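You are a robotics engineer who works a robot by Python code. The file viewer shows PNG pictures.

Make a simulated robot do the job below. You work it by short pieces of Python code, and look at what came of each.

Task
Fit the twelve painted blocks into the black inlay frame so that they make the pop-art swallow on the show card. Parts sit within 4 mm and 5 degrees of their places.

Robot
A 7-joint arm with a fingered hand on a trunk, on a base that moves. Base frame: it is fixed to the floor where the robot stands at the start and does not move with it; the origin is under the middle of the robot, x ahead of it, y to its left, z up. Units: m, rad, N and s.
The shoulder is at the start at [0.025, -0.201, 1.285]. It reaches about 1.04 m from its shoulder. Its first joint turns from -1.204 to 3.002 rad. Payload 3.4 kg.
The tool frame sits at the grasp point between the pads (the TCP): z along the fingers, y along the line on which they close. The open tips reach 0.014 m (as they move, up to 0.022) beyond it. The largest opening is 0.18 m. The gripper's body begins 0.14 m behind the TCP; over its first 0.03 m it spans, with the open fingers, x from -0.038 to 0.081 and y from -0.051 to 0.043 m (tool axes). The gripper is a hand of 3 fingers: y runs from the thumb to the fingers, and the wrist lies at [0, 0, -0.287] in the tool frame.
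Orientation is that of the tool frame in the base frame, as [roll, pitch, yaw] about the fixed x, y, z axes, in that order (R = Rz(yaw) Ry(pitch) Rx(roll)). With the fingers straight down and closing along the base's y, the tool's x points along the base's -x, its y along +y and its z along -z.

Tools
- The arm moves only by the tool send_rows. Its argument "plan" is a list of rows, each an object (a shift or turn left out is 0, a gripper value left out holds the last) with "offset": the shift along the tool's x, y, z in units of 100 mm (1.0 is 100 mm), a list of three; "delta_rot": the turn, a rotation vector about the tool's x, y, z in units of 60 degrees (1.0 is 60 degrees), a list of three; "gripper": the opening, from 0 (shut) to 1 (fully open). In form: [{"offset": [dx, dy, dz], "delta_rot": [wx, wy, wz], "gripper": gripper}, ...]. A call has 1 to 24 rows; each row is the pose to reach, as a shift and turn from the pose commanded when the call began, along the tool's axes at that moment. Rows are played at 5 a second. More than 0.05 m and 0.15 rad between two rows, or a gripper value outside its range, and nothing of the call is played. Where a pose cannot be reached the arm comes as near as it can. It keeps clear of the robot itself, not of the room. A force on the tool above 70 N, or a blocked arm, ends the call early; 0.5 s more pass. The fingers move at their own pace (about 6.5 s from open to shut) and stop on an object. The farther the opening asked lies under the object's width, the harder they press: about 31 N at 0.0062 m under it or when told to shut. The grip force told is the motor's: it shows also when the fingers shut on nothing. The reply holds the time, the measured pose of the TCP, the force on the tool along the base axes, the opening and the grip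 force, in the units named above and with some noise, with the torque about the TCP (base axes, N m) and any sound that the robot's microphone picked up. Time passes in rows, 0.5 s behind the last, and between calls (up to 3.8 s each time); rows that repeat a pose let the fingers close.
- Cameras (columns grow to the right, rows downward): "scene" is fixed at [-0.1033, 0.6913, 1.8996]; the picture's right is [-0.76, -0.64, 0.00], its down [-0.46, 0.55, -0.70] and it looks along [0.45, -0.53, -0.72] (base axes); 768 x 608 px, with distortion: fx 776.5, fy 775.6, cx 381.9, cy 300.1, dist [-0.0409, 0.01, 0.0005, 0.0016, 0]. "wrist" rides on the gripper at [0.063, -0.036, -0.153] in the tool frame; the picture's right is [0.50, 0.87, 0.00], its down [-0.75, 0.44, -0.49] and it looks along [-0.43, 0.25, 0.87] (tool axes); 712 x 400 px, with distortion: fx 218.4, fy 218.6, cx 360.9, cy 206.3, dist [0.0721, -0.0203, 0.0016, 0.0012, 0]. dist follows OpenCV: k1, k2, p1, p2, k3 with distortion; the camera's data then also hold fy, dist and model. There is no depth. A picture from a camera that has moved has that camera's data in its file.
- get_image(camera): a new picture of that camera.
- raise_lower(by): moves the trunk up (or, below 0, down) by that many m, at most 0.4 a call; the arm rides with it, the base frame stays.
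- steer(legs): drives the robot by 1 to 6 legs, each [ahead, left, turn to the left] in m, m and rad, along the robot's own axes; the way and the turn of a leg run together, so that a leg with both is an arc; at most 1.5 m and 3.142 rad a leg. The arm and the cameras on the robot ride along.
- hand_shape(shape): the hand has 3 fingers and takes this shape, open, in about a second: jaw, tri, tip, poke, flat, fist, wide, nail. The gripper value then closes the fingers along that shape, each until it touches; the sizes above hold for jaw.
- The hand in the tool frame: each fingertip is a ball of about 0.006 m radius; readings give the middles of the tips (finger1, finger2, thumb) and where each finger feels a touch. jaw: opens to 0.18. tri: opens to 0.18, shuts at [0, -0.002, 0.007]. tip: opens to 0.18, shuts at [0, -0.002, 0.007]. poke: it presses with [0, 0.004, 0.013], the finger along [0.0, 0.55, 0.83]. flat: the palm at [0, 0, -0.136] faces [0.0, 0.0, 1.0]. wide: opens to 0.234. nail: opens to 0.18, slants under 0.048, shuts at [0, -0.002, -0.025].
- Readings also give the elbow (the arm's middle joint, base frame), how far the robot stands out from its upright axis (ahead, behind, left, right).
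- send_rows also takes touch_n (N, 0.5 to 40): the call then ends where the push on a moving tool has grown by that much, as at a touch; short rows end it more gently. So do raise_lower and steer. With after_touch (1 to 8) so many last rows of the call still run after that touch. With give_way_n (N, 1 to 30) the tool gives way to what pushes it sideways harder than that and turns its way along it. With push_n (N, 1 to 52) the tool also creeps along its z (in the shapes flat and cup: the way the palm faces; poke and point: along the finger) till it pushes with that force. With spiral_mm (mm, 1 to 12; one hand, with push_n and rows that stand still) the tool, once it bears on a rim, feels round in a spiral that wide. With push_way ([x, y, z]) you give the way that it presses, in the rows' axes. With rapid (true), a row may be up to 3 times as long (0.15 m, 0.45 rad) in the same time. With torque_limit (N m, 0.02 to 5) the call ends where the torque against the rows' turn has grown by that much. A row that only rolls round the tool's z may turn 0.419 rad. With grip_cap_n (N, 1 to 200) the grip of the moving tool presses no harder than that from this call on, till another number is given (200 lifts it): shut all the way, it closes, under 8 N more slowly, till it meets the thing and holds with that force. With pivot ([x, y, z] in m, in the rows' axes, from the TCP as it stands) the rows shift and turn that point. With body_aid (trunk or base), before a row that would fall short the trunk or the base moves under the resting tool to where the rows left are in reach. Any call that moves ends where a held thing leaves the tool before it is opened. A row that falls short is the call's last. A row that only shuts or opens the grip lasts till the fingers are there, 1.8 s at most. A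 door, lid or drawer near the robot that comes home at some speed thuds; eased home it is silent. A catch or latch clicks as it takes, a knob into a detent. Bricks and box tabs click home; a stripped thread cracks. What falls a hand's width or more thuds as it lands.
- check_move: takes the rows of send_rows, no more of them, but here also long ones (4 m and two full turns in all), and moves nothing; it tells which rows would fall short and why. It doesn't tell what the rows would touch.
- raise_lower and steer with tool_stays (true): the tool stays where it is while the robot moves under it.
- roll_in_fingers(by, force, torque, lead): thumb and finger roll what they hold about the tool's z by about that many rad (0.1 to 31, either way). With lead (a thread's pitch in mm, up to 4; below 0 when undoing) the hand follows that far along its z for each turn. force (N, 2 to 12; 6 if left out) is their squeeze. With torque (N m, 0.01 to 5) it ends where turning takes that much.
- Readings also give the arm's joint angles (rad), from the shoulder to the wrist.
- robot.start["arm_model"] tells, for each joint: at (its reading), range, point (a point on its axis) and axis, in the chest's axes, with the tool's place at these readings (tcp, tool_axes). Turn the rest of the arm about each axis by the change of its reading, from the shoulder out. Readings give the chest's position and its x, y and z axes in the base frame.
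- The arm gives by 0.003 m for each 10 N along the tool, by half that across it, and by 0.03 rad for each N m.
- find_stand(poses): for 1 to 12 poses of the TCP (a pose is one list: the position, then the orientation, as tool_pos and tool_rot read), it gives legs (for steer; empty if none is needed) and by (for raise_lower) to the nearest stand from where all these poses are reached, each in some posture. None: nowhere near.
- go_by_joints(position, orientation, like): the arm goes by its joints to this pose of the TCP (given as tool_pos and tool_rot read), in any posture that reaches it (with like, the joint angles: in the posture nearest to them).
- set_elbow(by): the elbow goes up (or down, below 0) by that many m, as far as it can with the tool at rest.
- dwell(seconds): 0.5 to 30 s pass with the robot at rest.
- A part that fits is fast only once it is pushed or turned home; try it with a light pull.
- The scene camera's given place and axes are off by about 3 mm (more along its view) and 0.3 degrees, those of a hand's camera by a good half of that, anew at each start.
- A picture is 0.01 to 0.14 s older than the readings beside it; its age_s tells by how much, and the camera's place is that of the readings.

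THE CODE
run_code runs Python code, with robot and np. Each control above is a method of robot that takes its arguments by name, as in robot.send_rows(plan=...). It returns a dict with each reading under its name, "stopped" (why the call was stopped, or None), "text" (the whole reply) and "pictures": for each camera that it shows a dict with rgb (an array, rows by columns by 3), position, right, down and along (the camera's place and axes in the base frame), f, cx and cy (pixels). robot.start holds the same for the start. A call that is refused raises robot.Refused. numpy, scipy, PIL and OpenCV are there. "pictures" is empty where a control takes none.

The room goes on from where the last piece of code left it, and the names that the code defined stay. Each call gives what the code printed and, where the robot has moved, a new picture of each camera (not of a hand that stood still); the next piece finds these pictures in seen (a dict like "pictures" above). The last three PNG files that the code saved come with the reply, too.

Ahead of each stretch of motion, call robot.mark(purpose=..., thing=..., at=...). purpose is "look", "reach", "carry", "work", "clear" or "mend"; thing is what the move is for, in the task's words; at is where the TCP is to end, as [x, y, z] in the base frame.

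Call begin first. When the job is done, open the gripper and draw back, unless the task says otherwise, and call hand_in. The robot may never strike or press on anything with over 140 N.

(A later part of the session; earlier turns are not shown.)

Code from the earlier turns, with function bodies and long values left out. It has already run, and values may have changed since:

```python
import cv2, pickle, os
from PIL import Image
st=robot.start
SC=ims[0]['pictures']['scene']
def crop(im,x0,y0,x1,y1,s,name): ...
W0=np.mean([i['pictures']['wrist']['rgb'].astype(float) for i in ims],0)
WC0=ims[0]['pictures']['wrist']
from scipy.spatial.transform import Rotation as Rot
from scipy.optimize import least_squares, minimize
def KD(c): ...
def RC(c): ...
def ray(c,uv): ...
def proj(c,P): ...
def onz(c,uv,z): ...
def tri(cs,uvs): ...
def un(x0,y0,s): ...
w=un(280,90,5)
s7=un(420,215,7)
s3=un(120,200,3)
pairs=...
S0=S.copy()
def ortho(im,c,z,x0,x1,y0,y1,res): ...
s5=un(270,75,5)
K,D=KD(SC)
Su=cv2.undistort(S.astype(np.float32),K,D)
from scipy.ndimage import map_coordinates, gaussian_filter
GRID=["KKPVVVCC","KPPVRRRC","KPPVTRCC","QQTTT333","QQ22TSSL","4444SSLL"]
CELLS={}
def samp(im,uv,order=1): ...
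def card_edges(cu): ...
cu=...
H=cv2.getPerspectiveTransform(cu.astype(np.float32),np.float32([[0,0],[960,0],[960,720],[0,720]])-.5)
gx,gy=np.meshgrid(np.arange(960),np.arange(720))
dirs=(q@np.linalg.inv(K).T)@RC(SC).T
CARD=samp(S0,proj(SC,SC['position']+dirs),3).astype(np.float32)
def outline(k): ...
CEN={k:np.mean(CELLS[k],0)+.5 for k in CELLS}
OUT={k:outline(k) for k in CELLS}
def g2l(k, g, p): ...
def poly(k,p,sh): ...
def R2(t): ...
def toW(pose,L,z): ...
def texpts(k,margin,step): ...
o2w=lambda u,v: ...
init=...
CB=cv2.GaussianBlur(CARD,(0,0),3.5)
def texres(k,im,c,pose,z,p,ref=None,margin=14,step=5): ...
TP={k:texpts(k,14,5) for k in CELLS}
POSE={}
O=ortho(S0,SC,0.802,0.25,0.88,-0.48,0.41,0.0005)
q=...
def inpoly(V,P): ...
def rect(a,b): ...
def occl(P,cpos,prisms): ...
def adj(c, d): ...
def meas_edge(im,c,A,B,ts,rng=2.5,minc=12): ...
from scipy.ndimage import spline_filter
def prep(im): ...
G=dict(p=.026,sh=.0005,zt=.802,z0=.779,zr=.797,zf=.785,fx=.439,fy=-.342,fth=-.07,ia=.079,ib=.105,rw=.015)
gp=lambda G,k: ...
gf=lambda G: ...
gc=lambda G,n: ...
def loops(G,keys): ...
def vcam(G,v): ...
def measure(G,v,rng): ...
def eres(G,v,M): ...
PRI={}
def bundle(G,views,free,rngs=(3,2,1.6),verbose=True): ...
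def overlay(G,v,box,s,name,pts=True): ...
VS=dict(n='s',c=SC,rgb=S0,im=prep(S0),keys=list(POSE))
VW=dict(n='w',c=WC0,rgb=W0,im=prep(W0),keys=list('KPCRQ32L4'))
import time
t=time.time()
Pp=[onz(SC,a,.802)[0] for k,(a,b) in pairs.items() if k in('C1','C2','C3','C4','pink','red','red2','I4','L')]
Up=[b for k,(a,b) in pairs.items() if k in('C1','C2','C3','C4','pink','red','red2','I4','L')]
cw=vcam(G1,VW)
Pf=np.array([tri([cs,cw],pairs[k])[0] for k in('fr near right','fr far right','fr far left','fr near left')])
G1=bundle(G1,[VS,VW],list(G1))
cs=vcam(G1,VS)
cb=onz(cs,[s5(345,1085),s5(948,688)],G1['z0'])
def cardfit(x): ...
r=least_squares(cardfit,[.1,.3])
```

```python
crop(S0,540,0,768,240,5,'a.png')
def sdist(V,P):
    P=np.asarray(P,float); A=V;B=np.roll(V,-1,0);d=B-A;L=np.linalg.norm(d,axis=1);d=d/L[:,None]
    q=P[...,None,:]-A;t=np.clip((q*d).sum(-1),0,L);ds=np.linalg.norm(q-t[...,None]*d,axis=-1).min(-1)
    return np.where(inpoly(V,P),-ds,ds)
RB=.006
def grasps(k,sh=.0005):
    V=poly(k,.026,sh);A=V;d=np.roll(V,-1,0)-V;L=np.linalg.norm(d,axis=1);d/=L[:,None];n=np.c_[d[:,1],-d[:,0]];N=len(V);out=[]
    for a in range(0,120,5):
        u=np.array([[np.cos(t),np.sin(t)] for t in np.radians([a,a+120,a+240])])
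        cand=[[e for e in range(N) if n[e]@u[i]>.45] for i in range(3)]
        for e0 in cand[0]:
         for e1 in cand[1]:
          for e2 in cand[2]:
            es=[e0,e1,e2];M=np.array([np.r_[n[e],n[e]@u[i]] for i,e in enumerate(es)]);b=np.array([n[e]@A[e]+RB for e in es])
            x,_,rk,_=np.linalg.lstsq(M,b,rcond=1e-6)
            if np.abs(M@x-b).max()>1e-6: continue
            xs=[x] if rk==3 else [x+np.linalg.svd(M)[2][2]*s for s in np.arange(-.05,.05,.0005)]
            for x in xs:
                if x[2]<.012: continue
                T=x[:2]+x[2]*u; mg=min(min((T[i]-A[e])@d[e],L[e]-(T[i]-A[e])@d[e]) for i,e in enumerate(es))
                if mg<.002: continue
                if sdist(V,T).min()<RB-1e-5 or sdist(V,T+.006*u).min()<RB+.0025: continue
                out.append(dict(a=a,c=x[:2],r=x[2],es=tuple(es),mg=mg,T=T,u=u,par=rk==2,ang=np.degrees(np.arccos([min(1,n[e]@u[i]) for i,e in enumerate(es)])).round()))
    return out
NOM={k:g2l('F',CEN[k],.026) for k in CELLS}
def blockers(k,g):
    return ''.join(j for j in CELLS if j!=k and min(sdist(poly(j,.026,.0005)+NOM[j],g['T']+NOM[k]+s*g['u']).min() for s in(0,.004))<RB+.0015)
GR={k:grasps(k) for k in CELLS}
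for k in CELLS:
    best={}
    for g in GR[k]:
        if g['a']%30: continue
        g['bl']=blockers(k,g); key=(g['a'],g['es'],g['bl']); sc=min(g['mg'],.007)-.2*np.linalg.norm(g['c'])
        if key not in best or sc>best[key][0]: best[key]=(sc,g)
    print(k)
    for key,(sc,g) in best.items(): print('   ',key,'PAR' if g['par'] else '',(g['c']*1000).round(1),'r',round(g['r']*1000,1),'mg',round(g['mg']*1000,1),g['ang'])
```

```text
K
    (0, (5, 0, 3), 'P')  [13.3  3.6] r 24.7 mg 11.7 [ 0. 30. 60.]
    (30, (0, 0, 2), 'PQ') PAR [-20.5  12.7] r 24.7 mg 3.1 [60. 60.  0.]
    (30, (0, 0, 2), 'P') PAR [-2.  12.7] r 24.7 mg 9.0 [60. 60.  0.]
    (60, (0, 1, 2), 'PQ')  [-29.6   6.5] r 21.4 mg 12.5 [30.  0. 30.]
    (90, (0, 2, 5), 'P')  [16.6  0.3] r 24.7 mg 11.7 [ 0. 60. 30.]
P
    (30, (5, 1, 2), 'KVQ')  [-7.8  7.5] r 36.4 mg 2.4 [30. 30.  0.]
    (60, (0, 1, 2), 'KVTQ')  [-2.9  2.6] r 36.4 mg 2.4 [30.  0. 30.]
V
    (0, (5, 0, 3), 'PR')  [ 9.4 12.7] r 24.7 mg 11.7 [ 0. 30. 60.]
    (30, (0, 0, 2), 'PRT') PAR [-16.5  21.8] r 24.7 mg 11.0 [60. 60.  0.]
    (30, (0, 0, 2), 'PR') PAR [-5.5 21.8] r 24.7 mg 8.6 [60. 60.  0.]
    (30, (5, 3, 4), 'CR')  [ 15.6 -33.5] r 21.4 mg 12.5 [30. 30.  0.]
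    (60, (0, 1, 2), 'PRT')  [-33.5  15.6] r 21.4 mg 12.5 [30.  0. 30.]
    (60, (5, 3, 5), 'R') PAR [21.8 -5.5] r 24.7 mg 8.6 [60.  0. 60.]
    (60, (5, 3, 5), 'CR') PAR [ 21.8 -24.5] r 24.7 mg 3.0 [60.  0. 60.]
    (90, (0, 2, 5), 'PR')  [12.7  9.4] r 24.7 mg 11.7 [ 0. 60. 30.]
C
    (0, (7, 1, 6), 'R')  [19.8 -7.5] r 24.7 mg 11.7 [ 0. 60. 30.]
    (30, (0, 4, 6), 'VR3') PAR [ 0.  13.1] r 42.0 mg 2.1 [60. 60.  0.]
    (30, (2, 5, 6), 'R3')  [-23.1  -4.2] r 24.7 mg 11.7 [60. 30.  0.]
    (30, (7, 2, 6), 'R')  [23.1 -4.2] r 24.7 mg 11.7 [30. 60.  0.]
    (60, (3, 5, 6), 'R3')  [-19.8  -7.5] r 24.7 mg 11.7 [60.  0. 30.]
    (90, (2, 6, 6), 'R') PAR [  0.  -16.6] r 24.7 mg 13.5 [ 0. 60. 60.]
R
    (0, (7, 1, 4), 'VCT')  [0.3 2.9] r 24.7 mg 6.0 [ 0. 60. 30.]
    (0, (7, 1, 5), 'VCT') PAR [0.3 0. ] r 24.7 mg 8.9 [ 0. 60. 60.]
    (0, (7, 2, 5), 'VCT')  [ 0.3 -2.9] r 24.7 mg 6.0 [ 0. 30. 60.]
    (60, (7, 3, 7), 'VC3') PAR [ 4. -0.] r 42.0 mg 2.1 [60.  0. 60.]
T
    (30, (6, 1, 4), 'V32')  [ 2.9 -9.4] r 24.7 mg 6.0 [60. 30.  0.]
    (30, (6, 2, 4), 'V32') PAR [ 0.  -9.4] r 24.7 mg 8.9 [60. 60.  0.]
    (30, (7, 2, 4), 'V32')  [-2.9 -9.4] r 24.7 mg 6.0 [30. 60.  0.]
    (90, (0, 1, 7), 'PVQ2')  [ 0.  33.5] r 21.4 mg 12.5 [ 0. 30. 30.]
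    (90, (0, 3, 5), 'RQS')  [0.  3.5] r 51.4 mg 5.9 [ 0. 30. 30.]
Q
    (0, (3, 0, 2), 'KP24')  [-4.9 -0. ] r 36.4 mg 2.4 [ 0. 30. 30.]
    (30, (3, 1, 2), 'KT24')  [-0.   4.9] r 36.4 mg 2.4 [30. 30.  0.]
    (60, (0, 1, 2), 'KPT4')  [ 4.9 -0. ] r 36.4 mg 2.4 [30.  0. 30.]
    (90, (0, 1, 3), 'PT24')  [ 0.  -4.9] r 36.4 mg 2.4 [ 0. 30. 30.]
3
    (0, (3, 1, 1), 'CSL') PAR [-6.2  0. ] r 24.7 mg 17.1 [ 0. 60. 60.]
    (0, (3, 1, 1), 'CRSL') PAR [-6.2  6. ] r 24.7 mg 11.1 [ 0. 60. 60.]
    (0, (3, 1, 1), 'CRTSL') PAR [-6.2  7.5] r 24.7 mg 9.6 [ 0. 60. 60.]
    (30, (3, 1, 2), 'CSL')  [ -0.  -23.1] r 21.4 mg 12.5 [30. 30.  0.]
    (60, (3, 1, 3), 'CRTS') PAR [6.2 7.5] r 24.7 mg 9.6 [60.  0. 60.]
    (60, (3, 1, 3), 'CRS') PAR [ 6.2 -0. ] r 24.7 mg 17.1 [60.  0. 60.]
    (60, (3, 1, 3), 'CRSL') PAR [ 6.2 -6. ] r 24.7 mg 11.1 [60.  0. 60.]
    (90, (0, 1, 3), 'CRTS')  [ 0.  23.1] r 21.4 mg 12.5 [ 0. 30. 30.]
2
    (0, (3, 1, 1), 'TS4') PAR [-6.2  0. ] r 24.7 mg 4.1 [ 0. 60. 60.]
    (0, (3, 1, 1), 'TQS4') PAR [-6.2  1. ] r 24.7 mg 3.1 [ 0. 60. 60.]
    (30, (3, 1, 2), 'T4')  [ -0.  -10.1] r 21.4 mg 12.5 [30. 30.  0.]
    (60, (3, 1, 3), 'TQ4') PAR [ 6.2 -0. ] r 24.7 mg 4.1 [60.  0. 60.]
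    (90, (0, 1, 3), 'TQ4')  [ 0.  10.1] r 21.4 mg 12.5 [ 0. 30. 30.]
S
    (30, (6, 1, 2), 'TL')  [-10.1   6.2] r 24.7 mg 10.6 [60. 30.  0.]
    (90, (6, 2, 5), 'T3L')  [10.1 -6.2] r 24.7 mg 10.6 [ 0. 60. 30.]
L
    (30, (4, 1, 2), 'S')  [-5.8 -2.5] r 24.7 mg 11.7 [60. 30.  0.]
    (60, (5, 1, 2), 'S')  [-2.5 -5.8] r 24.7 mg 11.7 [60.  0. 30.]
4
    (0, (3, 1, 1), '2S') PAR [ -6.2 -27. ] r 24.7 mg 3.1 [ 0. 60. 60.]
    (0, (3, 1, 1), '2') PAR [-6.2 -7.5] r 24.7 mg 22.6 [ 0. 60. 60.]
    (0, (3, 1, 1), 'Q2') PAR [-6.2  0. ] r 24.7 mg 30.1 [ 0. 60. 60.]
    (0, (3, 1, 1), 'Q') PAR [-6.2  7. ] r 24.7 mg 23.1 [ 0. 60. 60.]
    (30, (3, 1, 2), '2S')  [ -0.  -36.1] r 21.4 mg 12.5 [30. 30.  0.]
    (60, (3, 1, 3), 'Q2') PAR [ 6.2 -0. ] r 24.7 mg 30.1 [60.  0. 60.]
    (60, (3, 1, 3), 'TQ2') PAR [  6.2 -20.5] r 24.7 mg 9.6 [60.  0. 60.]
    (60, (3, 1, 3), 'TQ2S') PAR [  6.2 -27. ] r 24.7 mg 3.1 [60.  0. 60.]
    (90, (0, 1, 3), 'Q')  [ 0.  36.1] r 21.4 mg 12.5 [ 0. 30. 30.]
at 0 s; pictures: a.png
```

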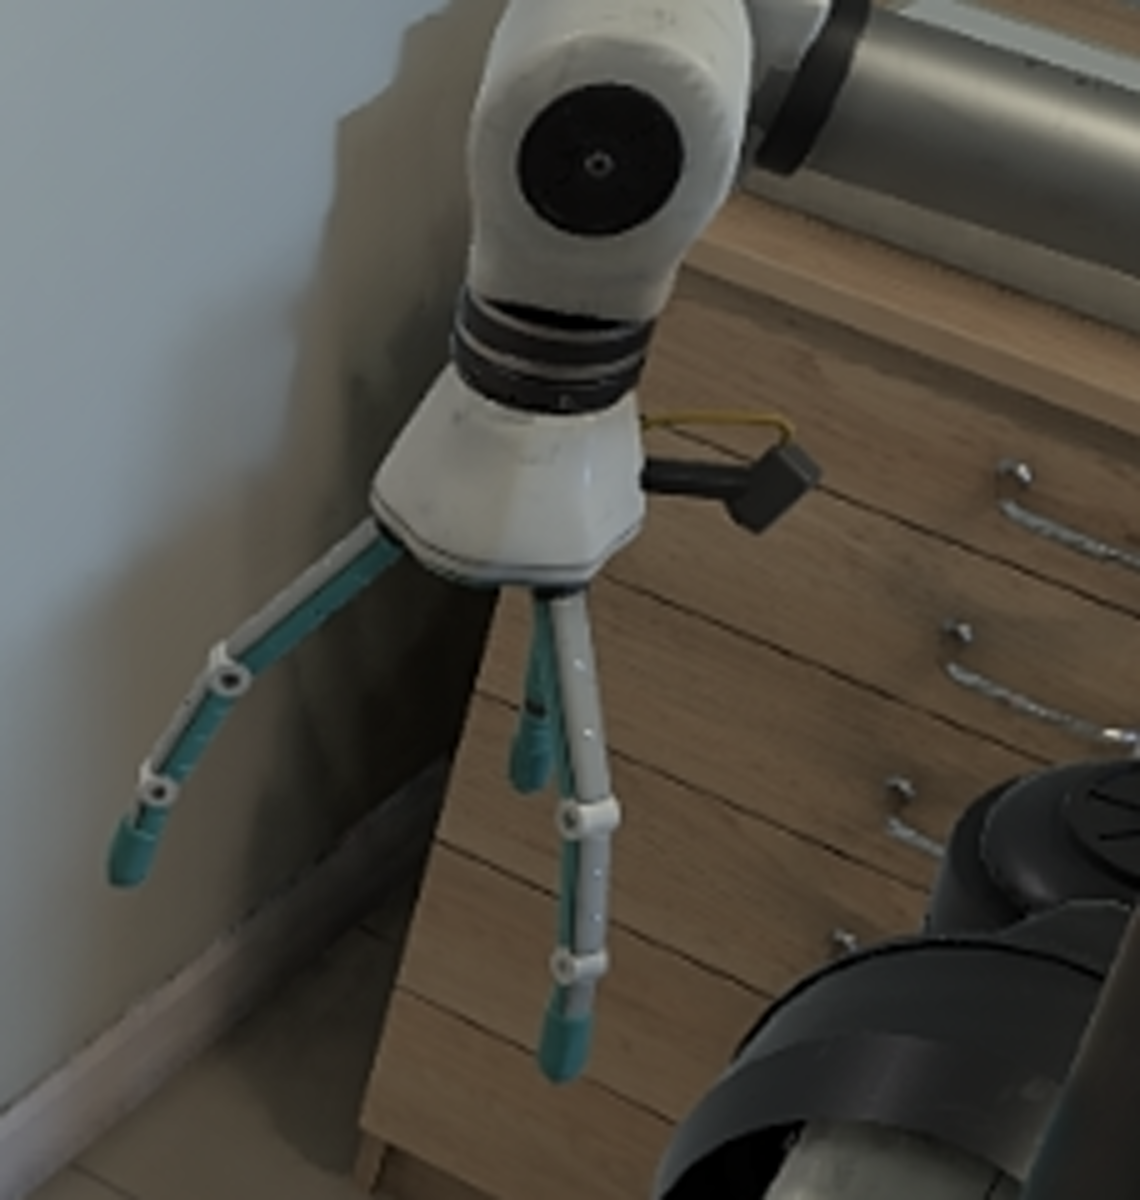

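```python
AM=st['arm_model']; AT=np.array(AM['at']);RG=np.array(AM['range']);AP=np.array(AM['point']);AX=np.array(AM['axis']);AX/=np.linalg.norm(AX,axis=1,keepdims=True)
def fk(q):
    R=np.eye(3);t=np.zeros(3);pts=[]
    for i in range(7):
        pts.append(R@AP[i]+t); Ri=cv2.Rodrigues(AX[i]*(q[i]-AT[i]))[0]; t=t+R@(AP[i]-Ri@AP[i]);R=R@Ri
    return R@np.array(AM['tcp'])+t,R@np.array(AM['tool_axes']).T,np.array(pts)
RD=np.diag([-1.,1,-1])
def Rt(psi): return Rot.from_euler('z',psi).as_matrix()@RD
def rpy(R): return Rot.from_matrix(R).as_euler('xyz')
pts=[gp(G1,k)[:2] for k in 'TPVCSR4']+[toW(gf(G1),NOM[k],0)[:2] for k in 'KCL4']
for psi in(0,1.2):
    r=robot.find_stand(poses=[[*map(float,p),.795,*map(float,rpy(Rt(psi)))] for p in pts]); print(r['text'])
def row(p0,R0,p,R,g=None):
    d={'offset':(R0.T@(np.asarray(p)-p0)/.1).tolist(),'delta_rot':(Rot.from_matrix(R0.T@R).as_rotvec()/np.radians(60)).tolist()}
    if g is not None: d['gripper']=float(g)
    return d
p0=np.array(st['tool_pos']);R0=Rot.from_euler('xyz',st['tool_rot']).as_matrix()
for k in 'K3T':
    r=robot.check_move(plan=[row(p0,R0,[*gp(G1,k)[:2],.87],Rt(0)),row(p0,R0,[*gp(G1,k)[:2],.795],Rt(0))]);print(k,r)
```

```text
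legs: [[0.15, 0.15, 0.0], [0.0, 0.0, 0.262]]
by: 0.0
legs: [[0.15, 0.225, 0.0], [0.0, 0.0, 0.262]]
by: 0.0
K {'stopped': None, 'text': 'every row is in reach\nfingertips at the last pose, as now bent (base frame): [[0.388, -0.058, 0.789], [0.554, -0.058, 0.789], [0.471, -0.202, 0.789]]', 'every row is in reach': '', 'fingertips at the last pose, as now bent (base frame)': [[0.388, -0.058, 0.789], [0.554, -0.058, 0.789], [0.471, -0.202, 0.789]], 'pictures': {}}
3 {'stopped': None, 'text': 'every row is in reach\nfingertips at the last pose, as now bent (base frame): [[0.554, 0.161, 0.789], [0.72, 0.161, 0.789], [0.637, 0.017, 0.789]]', 'every row is in reach': '', 'fingertips at the last pose, as now bent (base frame)': [[0.554, 0.161, 0.789], [0.72, 0.161, 0.789], [0.637, 0.017, 0.789]], 'pictures': {}}
T {'stopped': None, 'text': 'would fall short: row 1, 2 (row 1: joint 4 at its end (1 is at the shoulder); short by 0.106 m and 0.0 rad; the last pose is in reach with the trunk moved by -0.25 m; with body_aid the robot looks for a place from which the rows are in reach)\nfingertips at the last pose, as now bent (base frame): [[0.746, 0.045, 0.789], [0.912, 0.045, 0.789], [0.829, -0.099, 0.789]]', 'would fall short': 'row 1, 2 (row 1: joint 4 at its end (1 is at the shoulder); short by 0.106 m and 0.0 rad; the last pose is in reach with the trunk moved by -0.25 m; with body_aid the robot looks for a place from which the rows are in reach)', 'fingertips at the last pose, as now bent (base frame)': [[0.746, 0.045, 0.789], [0.912, 0.045, 0.789], [0.829, -0.099, 0.789]], 'pictures': {}}
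at 0 s; pictures: scene, wrist
```

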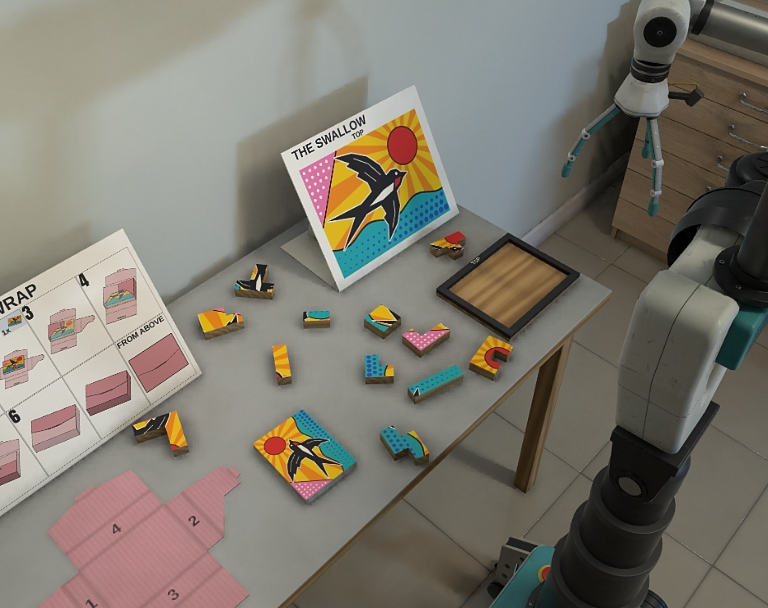

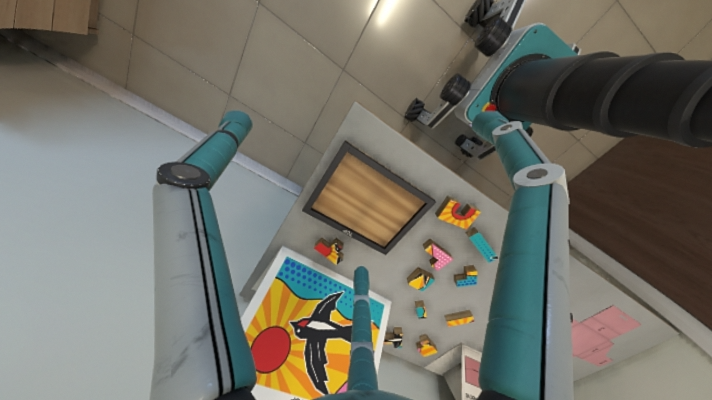

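```python
for q4 in(.035,.3,.5,.7,2.3,2.513):
    q=AT.copy();q[3]=q4;P=fk(q)[2];print(q4,np.linalg.norm(P[5]-P[1]))
CH0=np.array(st['chest position']);CA0=np.array(st['chest axes']).T
def ikv(p,stand,q0=AT):
    Rz=Rot.from_euler('z',stand[2]).as_matrix();Rc=Rz@CA0;pc=Rz@CH0+[stand[0],stand[1],0]
    mid=RG.mean(1);hw=(RG[:,1]-RG[:,0])/2
    def f(x):
        q=np.r_[x,0];t,R,_=fk(q);return np.r_[(Rc@t+pc-p)*300,((Rc@R)[:,2]-[0,0,-1])*100,((q-mid)/hw)**3]
    r=least_squares(f,q0[:6],bounds=(RG[:6,0],RG[:6,1]));q=np.r_[r.x,0];t,R,P=fk(q);R=Rc@R
    return q,np.linalg.norm(Rc@t+pc-p),Rc@P[3]+pc,np.degrees(np.arctan2(-R[1,0],-R[0,0]))
for stand in[(.07,.11,.35),(.04,.08,.6),(.11,.15,0.1)]:
    print(stand)
    for nm,p in [(k,gp(G1,k)[:2]) for k in 'TPVCSR4']+[('f'+k,toW(gf(G1),NOM[k],0)[:2]) for k in 'KCL4']:
        q,e,el,ps=ikv(np.r_[p,.795],stand);print('  ',nm,q.round(2),round(e,4),el.round(2),round(ps))
print(onz(cw,[w(670,100),w(910,260)],0.03),onz(cs,[(523,490)],0))
```

```text
0.035 0.7427880884211305
0.3 0.7339924889326278
0.5 0.7188322091111935
0.7 0.6965032976620806
2.3 0.300759444258186
2.513 0.227343967652735
(0.07, 0.11, 0.35)
   T [ 1.27  0.65 -1.54  0.67 -1.6   1.28  0.  ] 0.0 [ 0.53 -0.16  1.19] 111
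   P [ 1.3   0.47 -1.57  0.66 -1.63  1.29  0.  ] 0.0 [ 0.53 -0.09  1.18] 121
   V [ 1.31  0.1  -1.63  0.68 -1.68  1.3   0.  ] 0.0 [0.51 0.05 1.18] 144
   C [ 0.19  1.69 -0.99  2.37 -2.14  0.94  0.  ] 0.0 [ 0.31 -0.43  1.31] 163
   S [ 1.2   0.78 -1.8   2.25 -2.11  1.38  0.  ] 0.0 [ 0.5  -0.21  1.17] -161
   R [ 0.17  1.63 -0.81  1.44 -1.39  0.93  0.  ] 0.0 [ 0.32 -0.42  1.29] 97
   4 [ 0.81  1.29 -1.39  2.31 -2.12  1.3   0.  ] 0.0 [ 0.38 -0.37  1.19] 172
   fK [ 0.13  1.78 -0.91  1.91 -1.63  0.76  0.  ] 0.0 [ 0.31 -0.42  1.34] 125
   fC [ 0.17  1.92 -1.31  1.66 -0.97  0.49  0.  ] 0.0 [ 0.28 -0.42  1.39] 78
   fL [ 0.17  2.03 -1.56  1.87 -0.81  0.22  0.  ] 0.0 [ 0.27 -0.41  1.42] 66
   f4 [ 0.18  1.95 -1.23  2.12 -1.81  0.49  0.  ] 0.0 [ 0.28 -0.42  1.4 ] 134
(0.04, 0.08, 0.6)
   T [ 1.2   0.92 -1.48  0.75 -1.57  1.26  0.  ] 0.0 [ 0.53 -0.17  1.19] 114
   P [ 1.26  0.74 -1.53  0.74 -1.6   1.27  0.  ] 0.0 [ 0.55 -0.1   1.19] 124
   V [ 1.31  0.36 -1.61  0.73 -1.65  1.29  0.  ] 0.0 [0.53 0.04 1.18] 147
   C [ 0.38  1.81 -1.32  2.4  -2.22  0.8   0.  ] 0.0001 [ 0.38 -0.39  1.34] 176
   S [ 1.11  0.98 -1.68  2.27 -2.11  1.37  0.  ] 0.0 [ 0.52 -0.2   1.17] -158
   R [ 0.16  1.87 -1.25  1.52 -0.91  0.58  0.  ] 0.0 [ 0.39 -0.38  1.37] 87
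   4 [ 0.46  1.46 -1.09  2.33 -2.12  1.19  0.  ] 0.0 [ 0.42 -0.36  1.23] 179
   fK [ 0.15  1.95 -1.22  1.94 -1.47  0.45  0.  ] 0.0 [ 0.38 -0.38  1.4 ] 126
   fC [ 0.07  2.03 -1.65  1.87  0.1   0.16  0.  ] 0.0 [ 0.37 -0.37  1.43] 27
   fL [ 0.5   2.11 -2.06  1.95 -0.47  0.11  0.  ] 0.0 [ 0.29 -0.41  1.43] 47
   f4 [ 0.24  2.03 -1.5   2.15 -1.92  0.31  0.  ] 0.0 [ 0.35 -0.38  1.42] 147
(0.11, 0.15, 0.1)
   T [ 1.3   0.43 -1.57  0.63 -1.63  1.29  0.  ] 0.0 [ 0.52 -0.14  1.18] 108
   P [ 1.31  0.26 -1.6   0.65 -1.65  1.3   0.  ] 0.0 [ 0.53 -0.08  1.18] 119
   V [ 1.3  -0.07 -1.65  0.74 -1.72  1.32  0.  ] 0.0 [0.51 0.05 1.17] 144
   C [ 0.21  1.57 -0.9   2.33 -2.1   1.08  0.  ] 0.0 [ 0.22 -0.43  1.26] 147
   S [ 1.24  0.64 -1.87  2.27 -2.12  1.38  0.  ] 0.0 [ 0.48 -0.22  1.16] -165
   R [ 0.84  1.38 -1.22  1.36 -1.62  1.17  0.  ] 0.0 [ 0.27 -0.41  1.22] 94
   4 [ 0.95  1.18 -1.52  2.3  -2.12  1.34  0.  ] 0.0 [ 0.33 -0.37  1.18] 163
   fK [ 0.39  1.54 -0.9   1.86 -1.77  1.07  0.  ] 0.0 [ 0.23 -0.43  1.26] 116
   fC [ 0.15  1.73 -0.92  1.55 -1.32  0.8   0.  ] 0.0 [ 0.21 -0.43  1.32] 84
   fL [ 0.18  1.91 -1.23  1.75 -1.21  0.51  0.  ] 0.0 [ 0.19 -0.42  1.39] 79
   f4 [ 0.15  1.83 -1.    2.06 -1.76  0.69  0.  ] 0.0 [ 0.2  -0.42  1.36] 120
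[[ 0.2109 -0.1852  0.03  ]
 [ 0.2107  0.128   0.03  ]] [[ 0.3292 -0.4081  0.    ]]
at 0 s; pictures: none, as the robot has not moved
```

```python
CMD=dict(p=np.array([0.2957,-0.4356,1.0697]),psi=0.,g=1.,tilt=np.zeros(2))
def Rc_(psi,tilt): return Rot.from_rotvec([tilt[0],tilt[1],0]).as_matrix()@Rt(psi)
LOG=[]
def brief(r):
    print({k:r.get(k) for k in('t','stopped','tool_pos','tool_rot','wrist_force','torque','opening','grasp_force','fingertips','joint angles')})
    ex=[l for l in r['text'].split('\n') if l.split(':')[0] not in('t','tool_pos','tool_rot','wrist_force','torque','opening','grasp_force','shape','fingertips','joint angles','elbow','trunk travel left (down, up)','robot x, y, heading','stands out','chest position','chest axes')]
    if ex: print('   ',ex)
def mkrows(W):
    R0=Rc_(CMD['psi'],CMD['tilt']); return [row(CMD['p'],R0,x[:3],Rc_(x[3],x[5:7] if len(x)>5 else CMD['tilt']),np.clip(x[4],0,1)) for x in W]
def play(W,quiet=False,**kw):
    r=robot.send_rows(plan=mkrows(W),**kw); x=W[-1]
    CMD.update(p=np.array(x[:3],float),psi=x[3],g=x[4])
    if len(x)>5: CMD['tilt']=np.array(x[5:7])
    LOG.append({k:(v if k!='pictures' else {n:{a:b for a,b in c.items() if a!='rgb'} for n,c in v.items()}) for k,v in r.items()})
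    if not quiet or r['stopped']: brief(r)
    return r
def path(vias,psi,g=None,n=None,rad=.04,rot=(0,1),gr=(0,1),vmax=.042):
    # smooth path through via points with rounded corners
    P=[CMD['p']]+[np.array(v,float) for v in vias]; D=[P[0]]
    for i in range(1,len(P)-1):
        a,b,c=P[i-1],P[i],P[i+1]; la,lc=np.linalg.norm(a-b),np.linalg.norm(c-b)
        s=b+(a-b)*min(rad/la,.55); e=b+(c-b)*min(rad/lc,.45 if i<len(P)-2 else .55)
        for t in np.linspace(0,1,15): D.append((1-t)**2*s+2*t*(1-t)*b+t*t*e)
    D=np.array(D+[P[-1]]); s=np.r_[0,np.cumsum(np.linalg.norm(np.diff(D,axis=0),axis=1))]+np.arange(len(D))*1e-9
    g=CMD['g'] if g is None else g
    def mk(n):
        t=np.arange(1,n+1)/n; v=np.minimum(1,np.minimum(np.arange(n)+.5,n-np.arange(n)-.5)/2.5); u=np.cumsum(v)/v.sum()
        X=np.stack([np.interp(u*s[-1],s,D[:,j]) for j in range(3)],1)
        a=CMD['psi']+(psi-CMD['psi'])*np.clip((t-rot[0])/(rot[1]-rot[0]),0,1); gg=CMD['g']+(g-CMD['g'])*np.clip((t-gr[0])/(gr[1]-gr[0]),0,1)
        return np.c_[X,a,gg]
    m=n or 2
    while True:
        W=mk(m); d=np.diff(np.r_[[np.r_[CMD['p'],CMD['psi'],CMD['g']]],W],axis=0)
        if np.linalg.norm(d[:,:3],axis=1).max()<=vmax and np.abs(d[:,3]).max()<=.146 and np.abs(d[:,4]).max()<=.036: return W
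        m+=1
def run(W,check=True,**kw):
    nch=int(np.ceil(len(W)/24))
    for Wc in np.array_split(W,nch):
        if check:
            c=robot.check_move(plan=mkrows(Wc))
            if 'every row is in reach' not in c['text']: raise RuntimeError(c['text'])
        r=play(Wc,**kw)
        if r['stopped']: break
    return r
def snap(n=8,cam='wrist'):
    ims=[robot.get_image(camera=cam)['pictures'][cam] for i in range(n)]
    im=np.mean([i['rgb'].astype(float) for i in ims],0); c={k:v for k,v in ims[-1].items() if k!='rgb'}
    return dict(n=cam[0],c=c,rgb=im,im=prep(im))
robot.mark(purpose='reach',thing='painted block (square with the tail)',at=[0.52,-0.125,0.89])
W=path([[0.52,-0.125,0.89]],np.radians(80),.08/.18);print(len(W))
r=run(W)
V1=snap();print(V1['c']);crop(V1['rgb'],0,0,712,400,2.5,'a.png')
```

```text
16
{'t': 4.5, 'stopped': None, 'tool_pos': [0.5201, -0.1238, 0.8892], 'tool_rot': [-3.14, 0.004, -1.743], 'wrist_force': [0.1, 0.6, 0.0], 'torque': [0.0, -0.04, 0.0], 'opening': 0.0802, 'grasp_force': 0.0, 'fingertips': [[0.041, 0.023, 0.0067], [-0.0405, 0.0229, 0.0066], [0.0001, -0.0465, 0.0075]], 'joint angles': [1.349, 0.7, -1.504, 1.627, -1.765, 1.491, 1.101]}
    ["joints allow a turn about the tool's z of: [1.92, -4.014]"]
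{'position': array([ 0.545 , -0.1922,  1.0422]), 'right': array([-0.9393, -0.3429, -0.0036]), 'down': array([-0.3   ,  0.8169,  0.4927]), 'along': array([-0.166 ,  0.4639, -0.8702]), 'f': 218.4, 'cx': 360.9, 'cy': 206.3, 'fy': 218.6, 'dist': array([ 0.0721, -0.0203,  0.0016,  0.0012,  0.    ]), 'model': 'radial', 'age_s': 0.039}
at 4 s; pictures: scene, wrist, a.png
```

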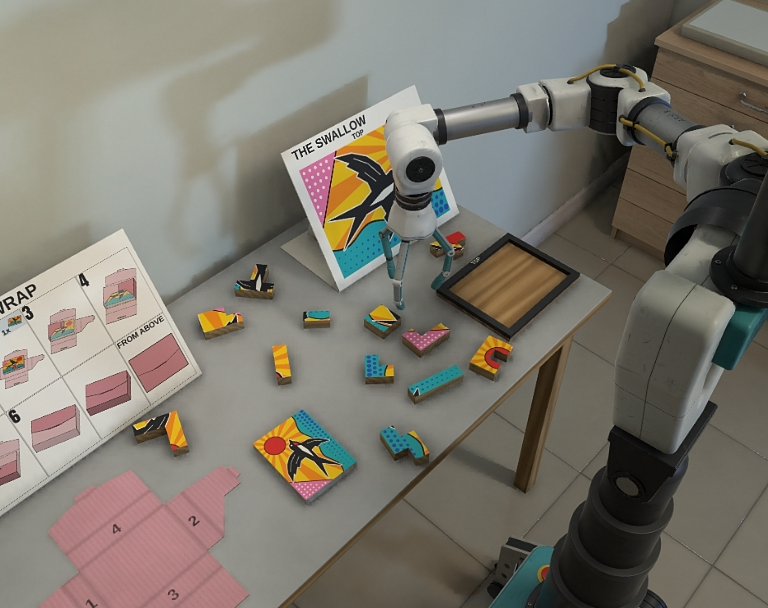

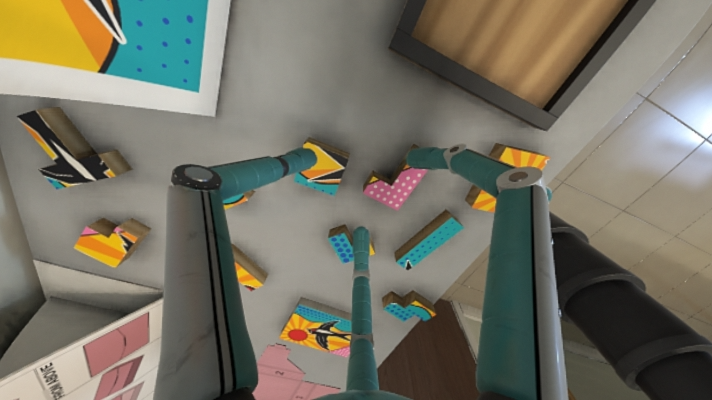

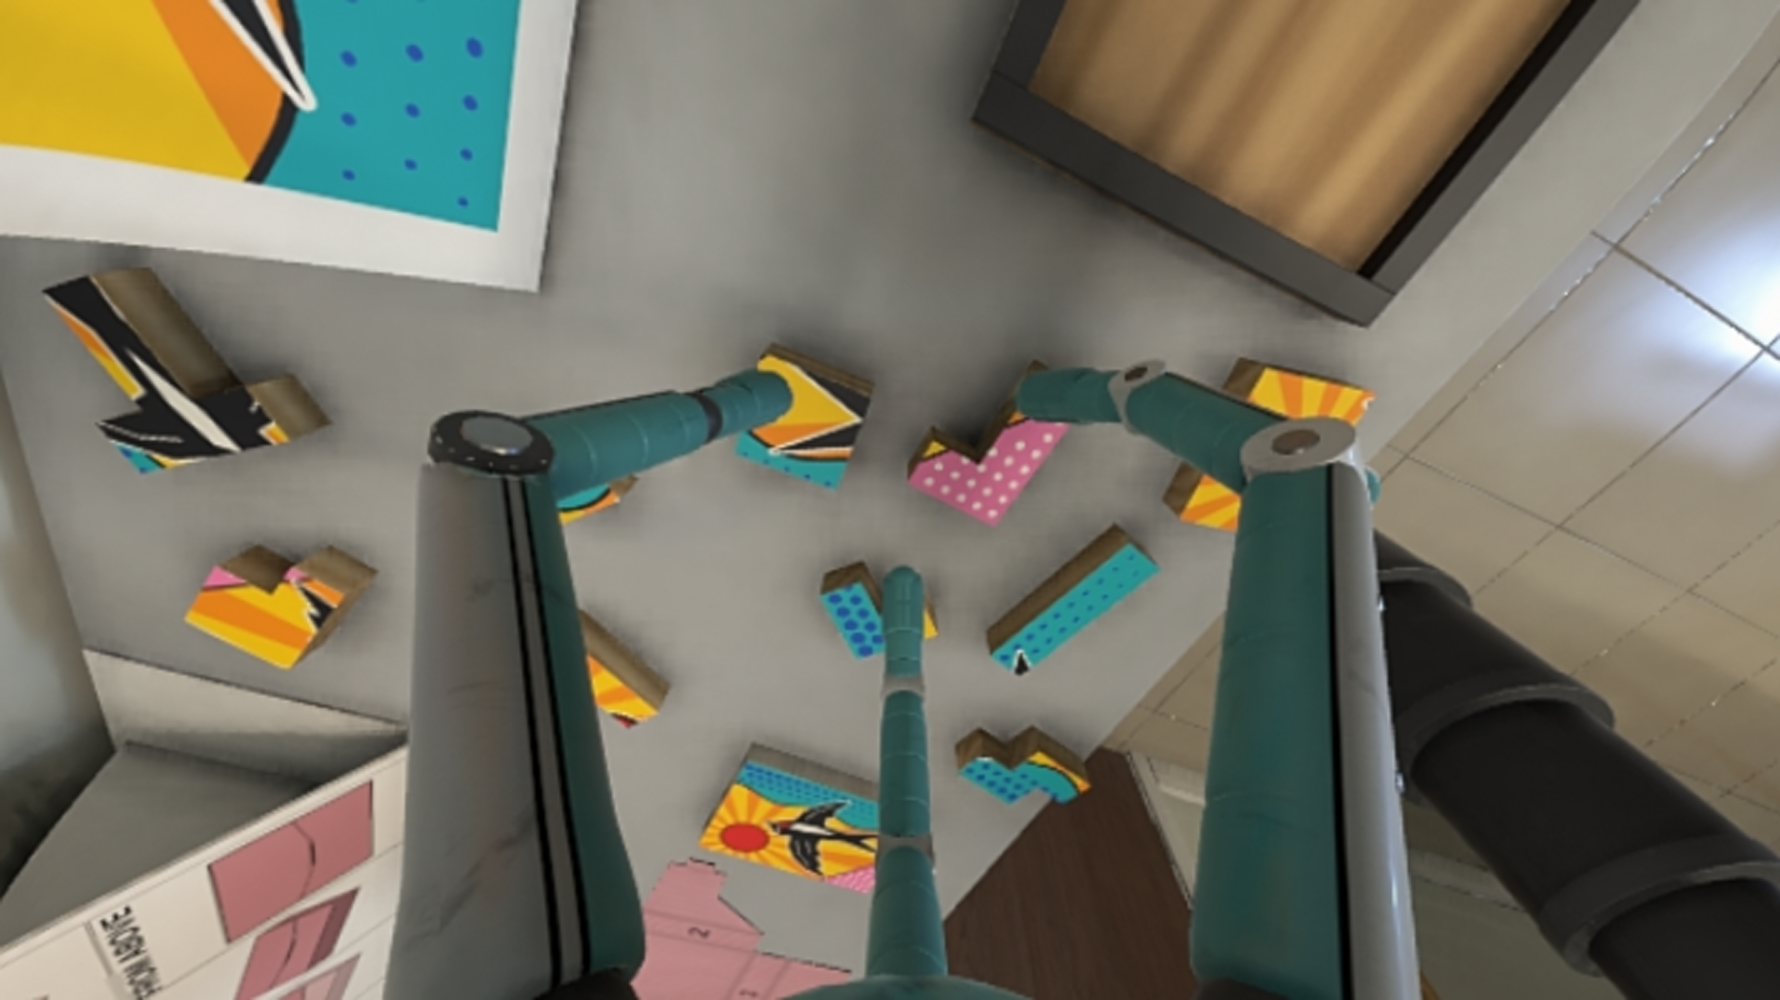

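```python
# nominal camera mount in tool frame from readings
def toolread(r): return np.array(r['tool_pos']),Rot.from_euler('xyz',r['tool_rot']).as_matrix()
for rr,c in((st,WC0),(LOG[-1],V1['c'])):
    p,R=toolread(rr);print(R.T@(c['position']-p),(R.T@RC(c)).T.ravel())
print(Rt(CMD['psi']).T@(V1['c']['position']-CMD['p']))
MT=np.array([.0618,-.036,-.1525]);MR=Rot.from_matrix([Rt(0).T@RC(WC0),Rt(CMD['psi']).T@RC(V1['c'])]).mean().as_matrix()
def toolcam(c): R=RC(c)@MR.T; return c['position']-R@MT,R
CT=dict(WC0);CT.pop('rgb');CT['position']=MT;CT['right'],CT['down'],CT['along']=MR.T
FU=np.array([[np.cos(t),np.sin(t),0] for t in np.radians([30,150,270])])
def onfin(i,uv):
    d=ray(CT,uv)[0];n=np.cross(FU[i],[0,0,1]);P=MT-d*(MT@n)/(d@n);return np.array([P@FU[i],P[2]])
u=un(0,0,2.5)
print('thumb',[onfin(2,u(*a)) for a in[(492,462),(705,417),(768,397),(510,990)]])
print('f1',[onfin(0,u(*a)) for a in[(1298,468),(1135,397),(1040,395),(1300,990)]])
print('thumb open',[onfin(2,a) for a in[(184,184),(228,138),(236,122)]])
SV=snap(6,'scene');crop(SV['rgb'],360,170,480,330,7,'b.png')
```

```text
[ 0.0609 -0.0359 -0.1522] [ 0.5007  0.8656 -0.0014 -0.7538  0.4353 -0.4923 -0.4255  0.2476  0.8704]
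[ 0.0625 -0.0365 -0.1532] [ 0.4988  0.8667  0.0002 -0.7553  0.4348 -0.4904 -0.4251  0.2444  0.8715]
[ 0.0618 -0.0363 -0.1522]
thumb [array([ 0.0729, -0.0737]), array([ 0.0549, -0.0266]), array([0.0459, 0.0039]), array([ 0.0355, -0.1317])]
f1 [array([ 0.0703, -0.0726]), array([ 0.0631, -0.024 ]), array([0.046, 0.006]), array([ 0.0352, -0.1314])]
thumb open [array([ 0.0755, -0.0762]), array([ 0.0862, -0.025 ]), array([0.0947, 0.0018])]
at 4 s; pictures: b.png
```

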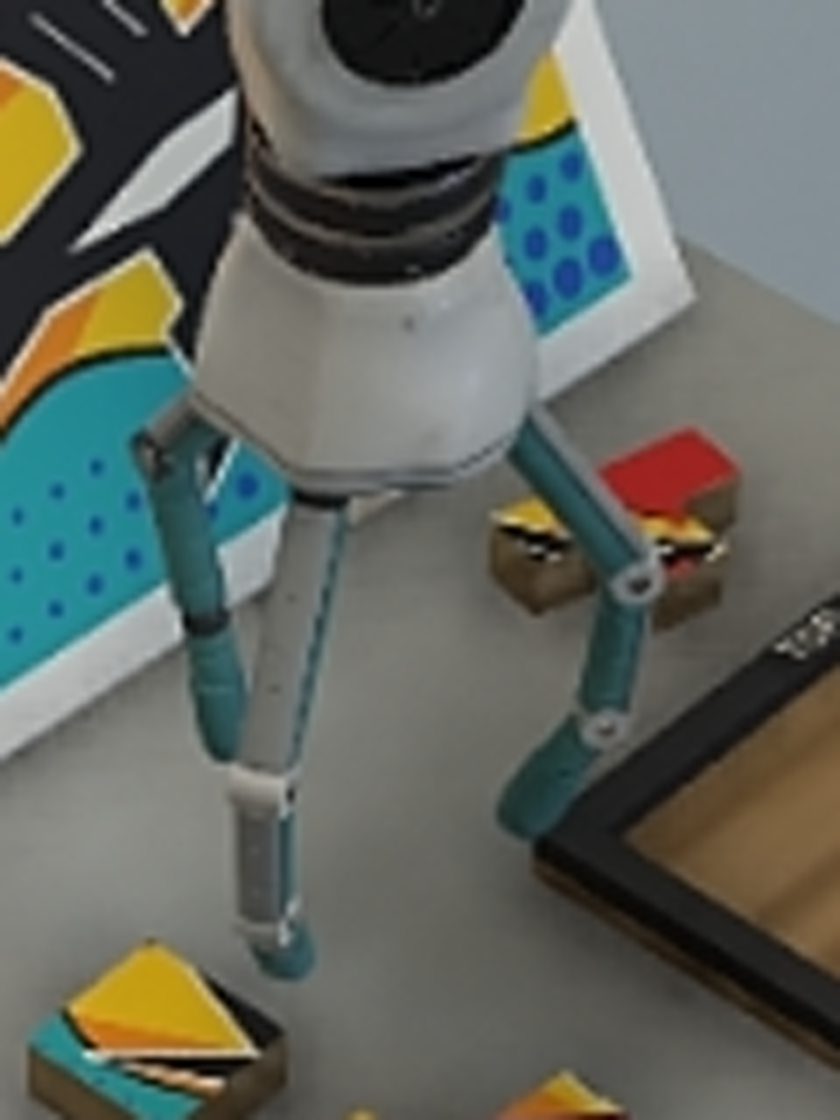

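```python
ANG={0:([.006,.047,.096],[33,28,-15]),2:([.006,.047,.096],[25,14,-16])};ANG[1]=ANG[0]
def fingerpts(i,tip):
    tip=np.array(tip);r=tip@FU[i];lat=tip-r*FU[i];lat[2]=0;a=np.radians(np.interp(r,*ANG[i]))
    T=np.array([r,tip[2]]);J=T+.035*np.array([np.sin(a),-np.cos(a)]);B=np.array([.033,-.135]);d=np.linalg.norm(J-B);l1,l2=.073,.05
    x=min((d*d+l1*l1-l2*l2)/(2*d),l1);e=(J-B)/d;Kn=B+x*e+np.sqrt(l1*l1-x*x)*np.array([e[1],-e[0]])
    return np.array([q[0]*FU[i]+[0,0,q[1]]+lat*(q[1]+.135)/.142 for q in(B,Kn,J,T)])
_gx,_gy=np.meshgrid(np.arange(712),np.arange(400));RAYS=ray(CT,np.c_[_gx.ravel(),_gy.ravel()]).reshape(400,712,3).astype(np.float32)
def fmask(tips,extra=0):
    m=np.zeros((400,712),bool);rad=np.array([.013,.012,.0095,.0078])+extra
    for i in range(3):
        P=fingerpts(i,tips[i])
        for j in range(3):
            for t in np.linspace(0,1,16):
                q=P[j]*(1-t)+P[j+1]*t-MT;rr=rad[j]*(1-t)+rad[j+1]*t;d=np.linalg.norm(q)
                m|=RAYS@(q/d).astype(np.float32)>np.sqrt(1-(rr/d)**2)
    return m.astype(np.uint8)
V1['mask']=fmask(LOG[-1]['fingertips']);V1['keys']=list('KPCQ3L4TS')
VW['mask']=fmask(st['fingertips'])
PRI['p']=(.026,.00003)
G2=bundle(G1,[VS,VW,V1],list(G1),rngs=(4,3,2,1.6))
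overlay(G2,V1,(0,0,712,400),2.6,'a.png');overlay(G2,V1,(280,20,570,280),5,'b.png')
im=V1['rgb'].copy();im[V1['mask']>0]*=.5;crop(im,0,0,712,400,1.5,'c.png')
```

```text
s 1233 mad 0.085
w 591 mad 0.121
w 775 mad 0.15
{'p': ((26.0), (0.03)), 'sh': ((0.32), (0.05)), 'zt': ((798.72), (1.59)), 'z0': ((777.02), (1.61)), 'zr': ((795.44), (1.61)), 'zf': ((785.59), (1.62)), 'fx': ((433.43), (0.49)), 'fy': ((-339.57), (0.48)), 'fth': ((-61.8), (2.0)), 'ia': ((78.51), (0.17)), 'ib': ((104.45), (0.18)), 'rw': ((13.87), (0.19)), 's0': ((-1.3), (1.82)), 'w0': ((-1.18), (0.62)), 's1': ((-0.31), (1.69)), 'w1': ((-2.13), (0.96)), 's2': ((10.96), (2.35)), 'w2': ((-2.05), (1.32)), 's3': ((-0.06), (0.98)), 'w3': ((-0.37), (0.75)), 's4': ((-1.01), (1.36)), 'w4': ((2.67), (1.13)), 's5': ((2.43), (1.34)), 'w5': ((-2.33), (1.56))}
at 4 s; pictures: a.png, b.png, c.png
```

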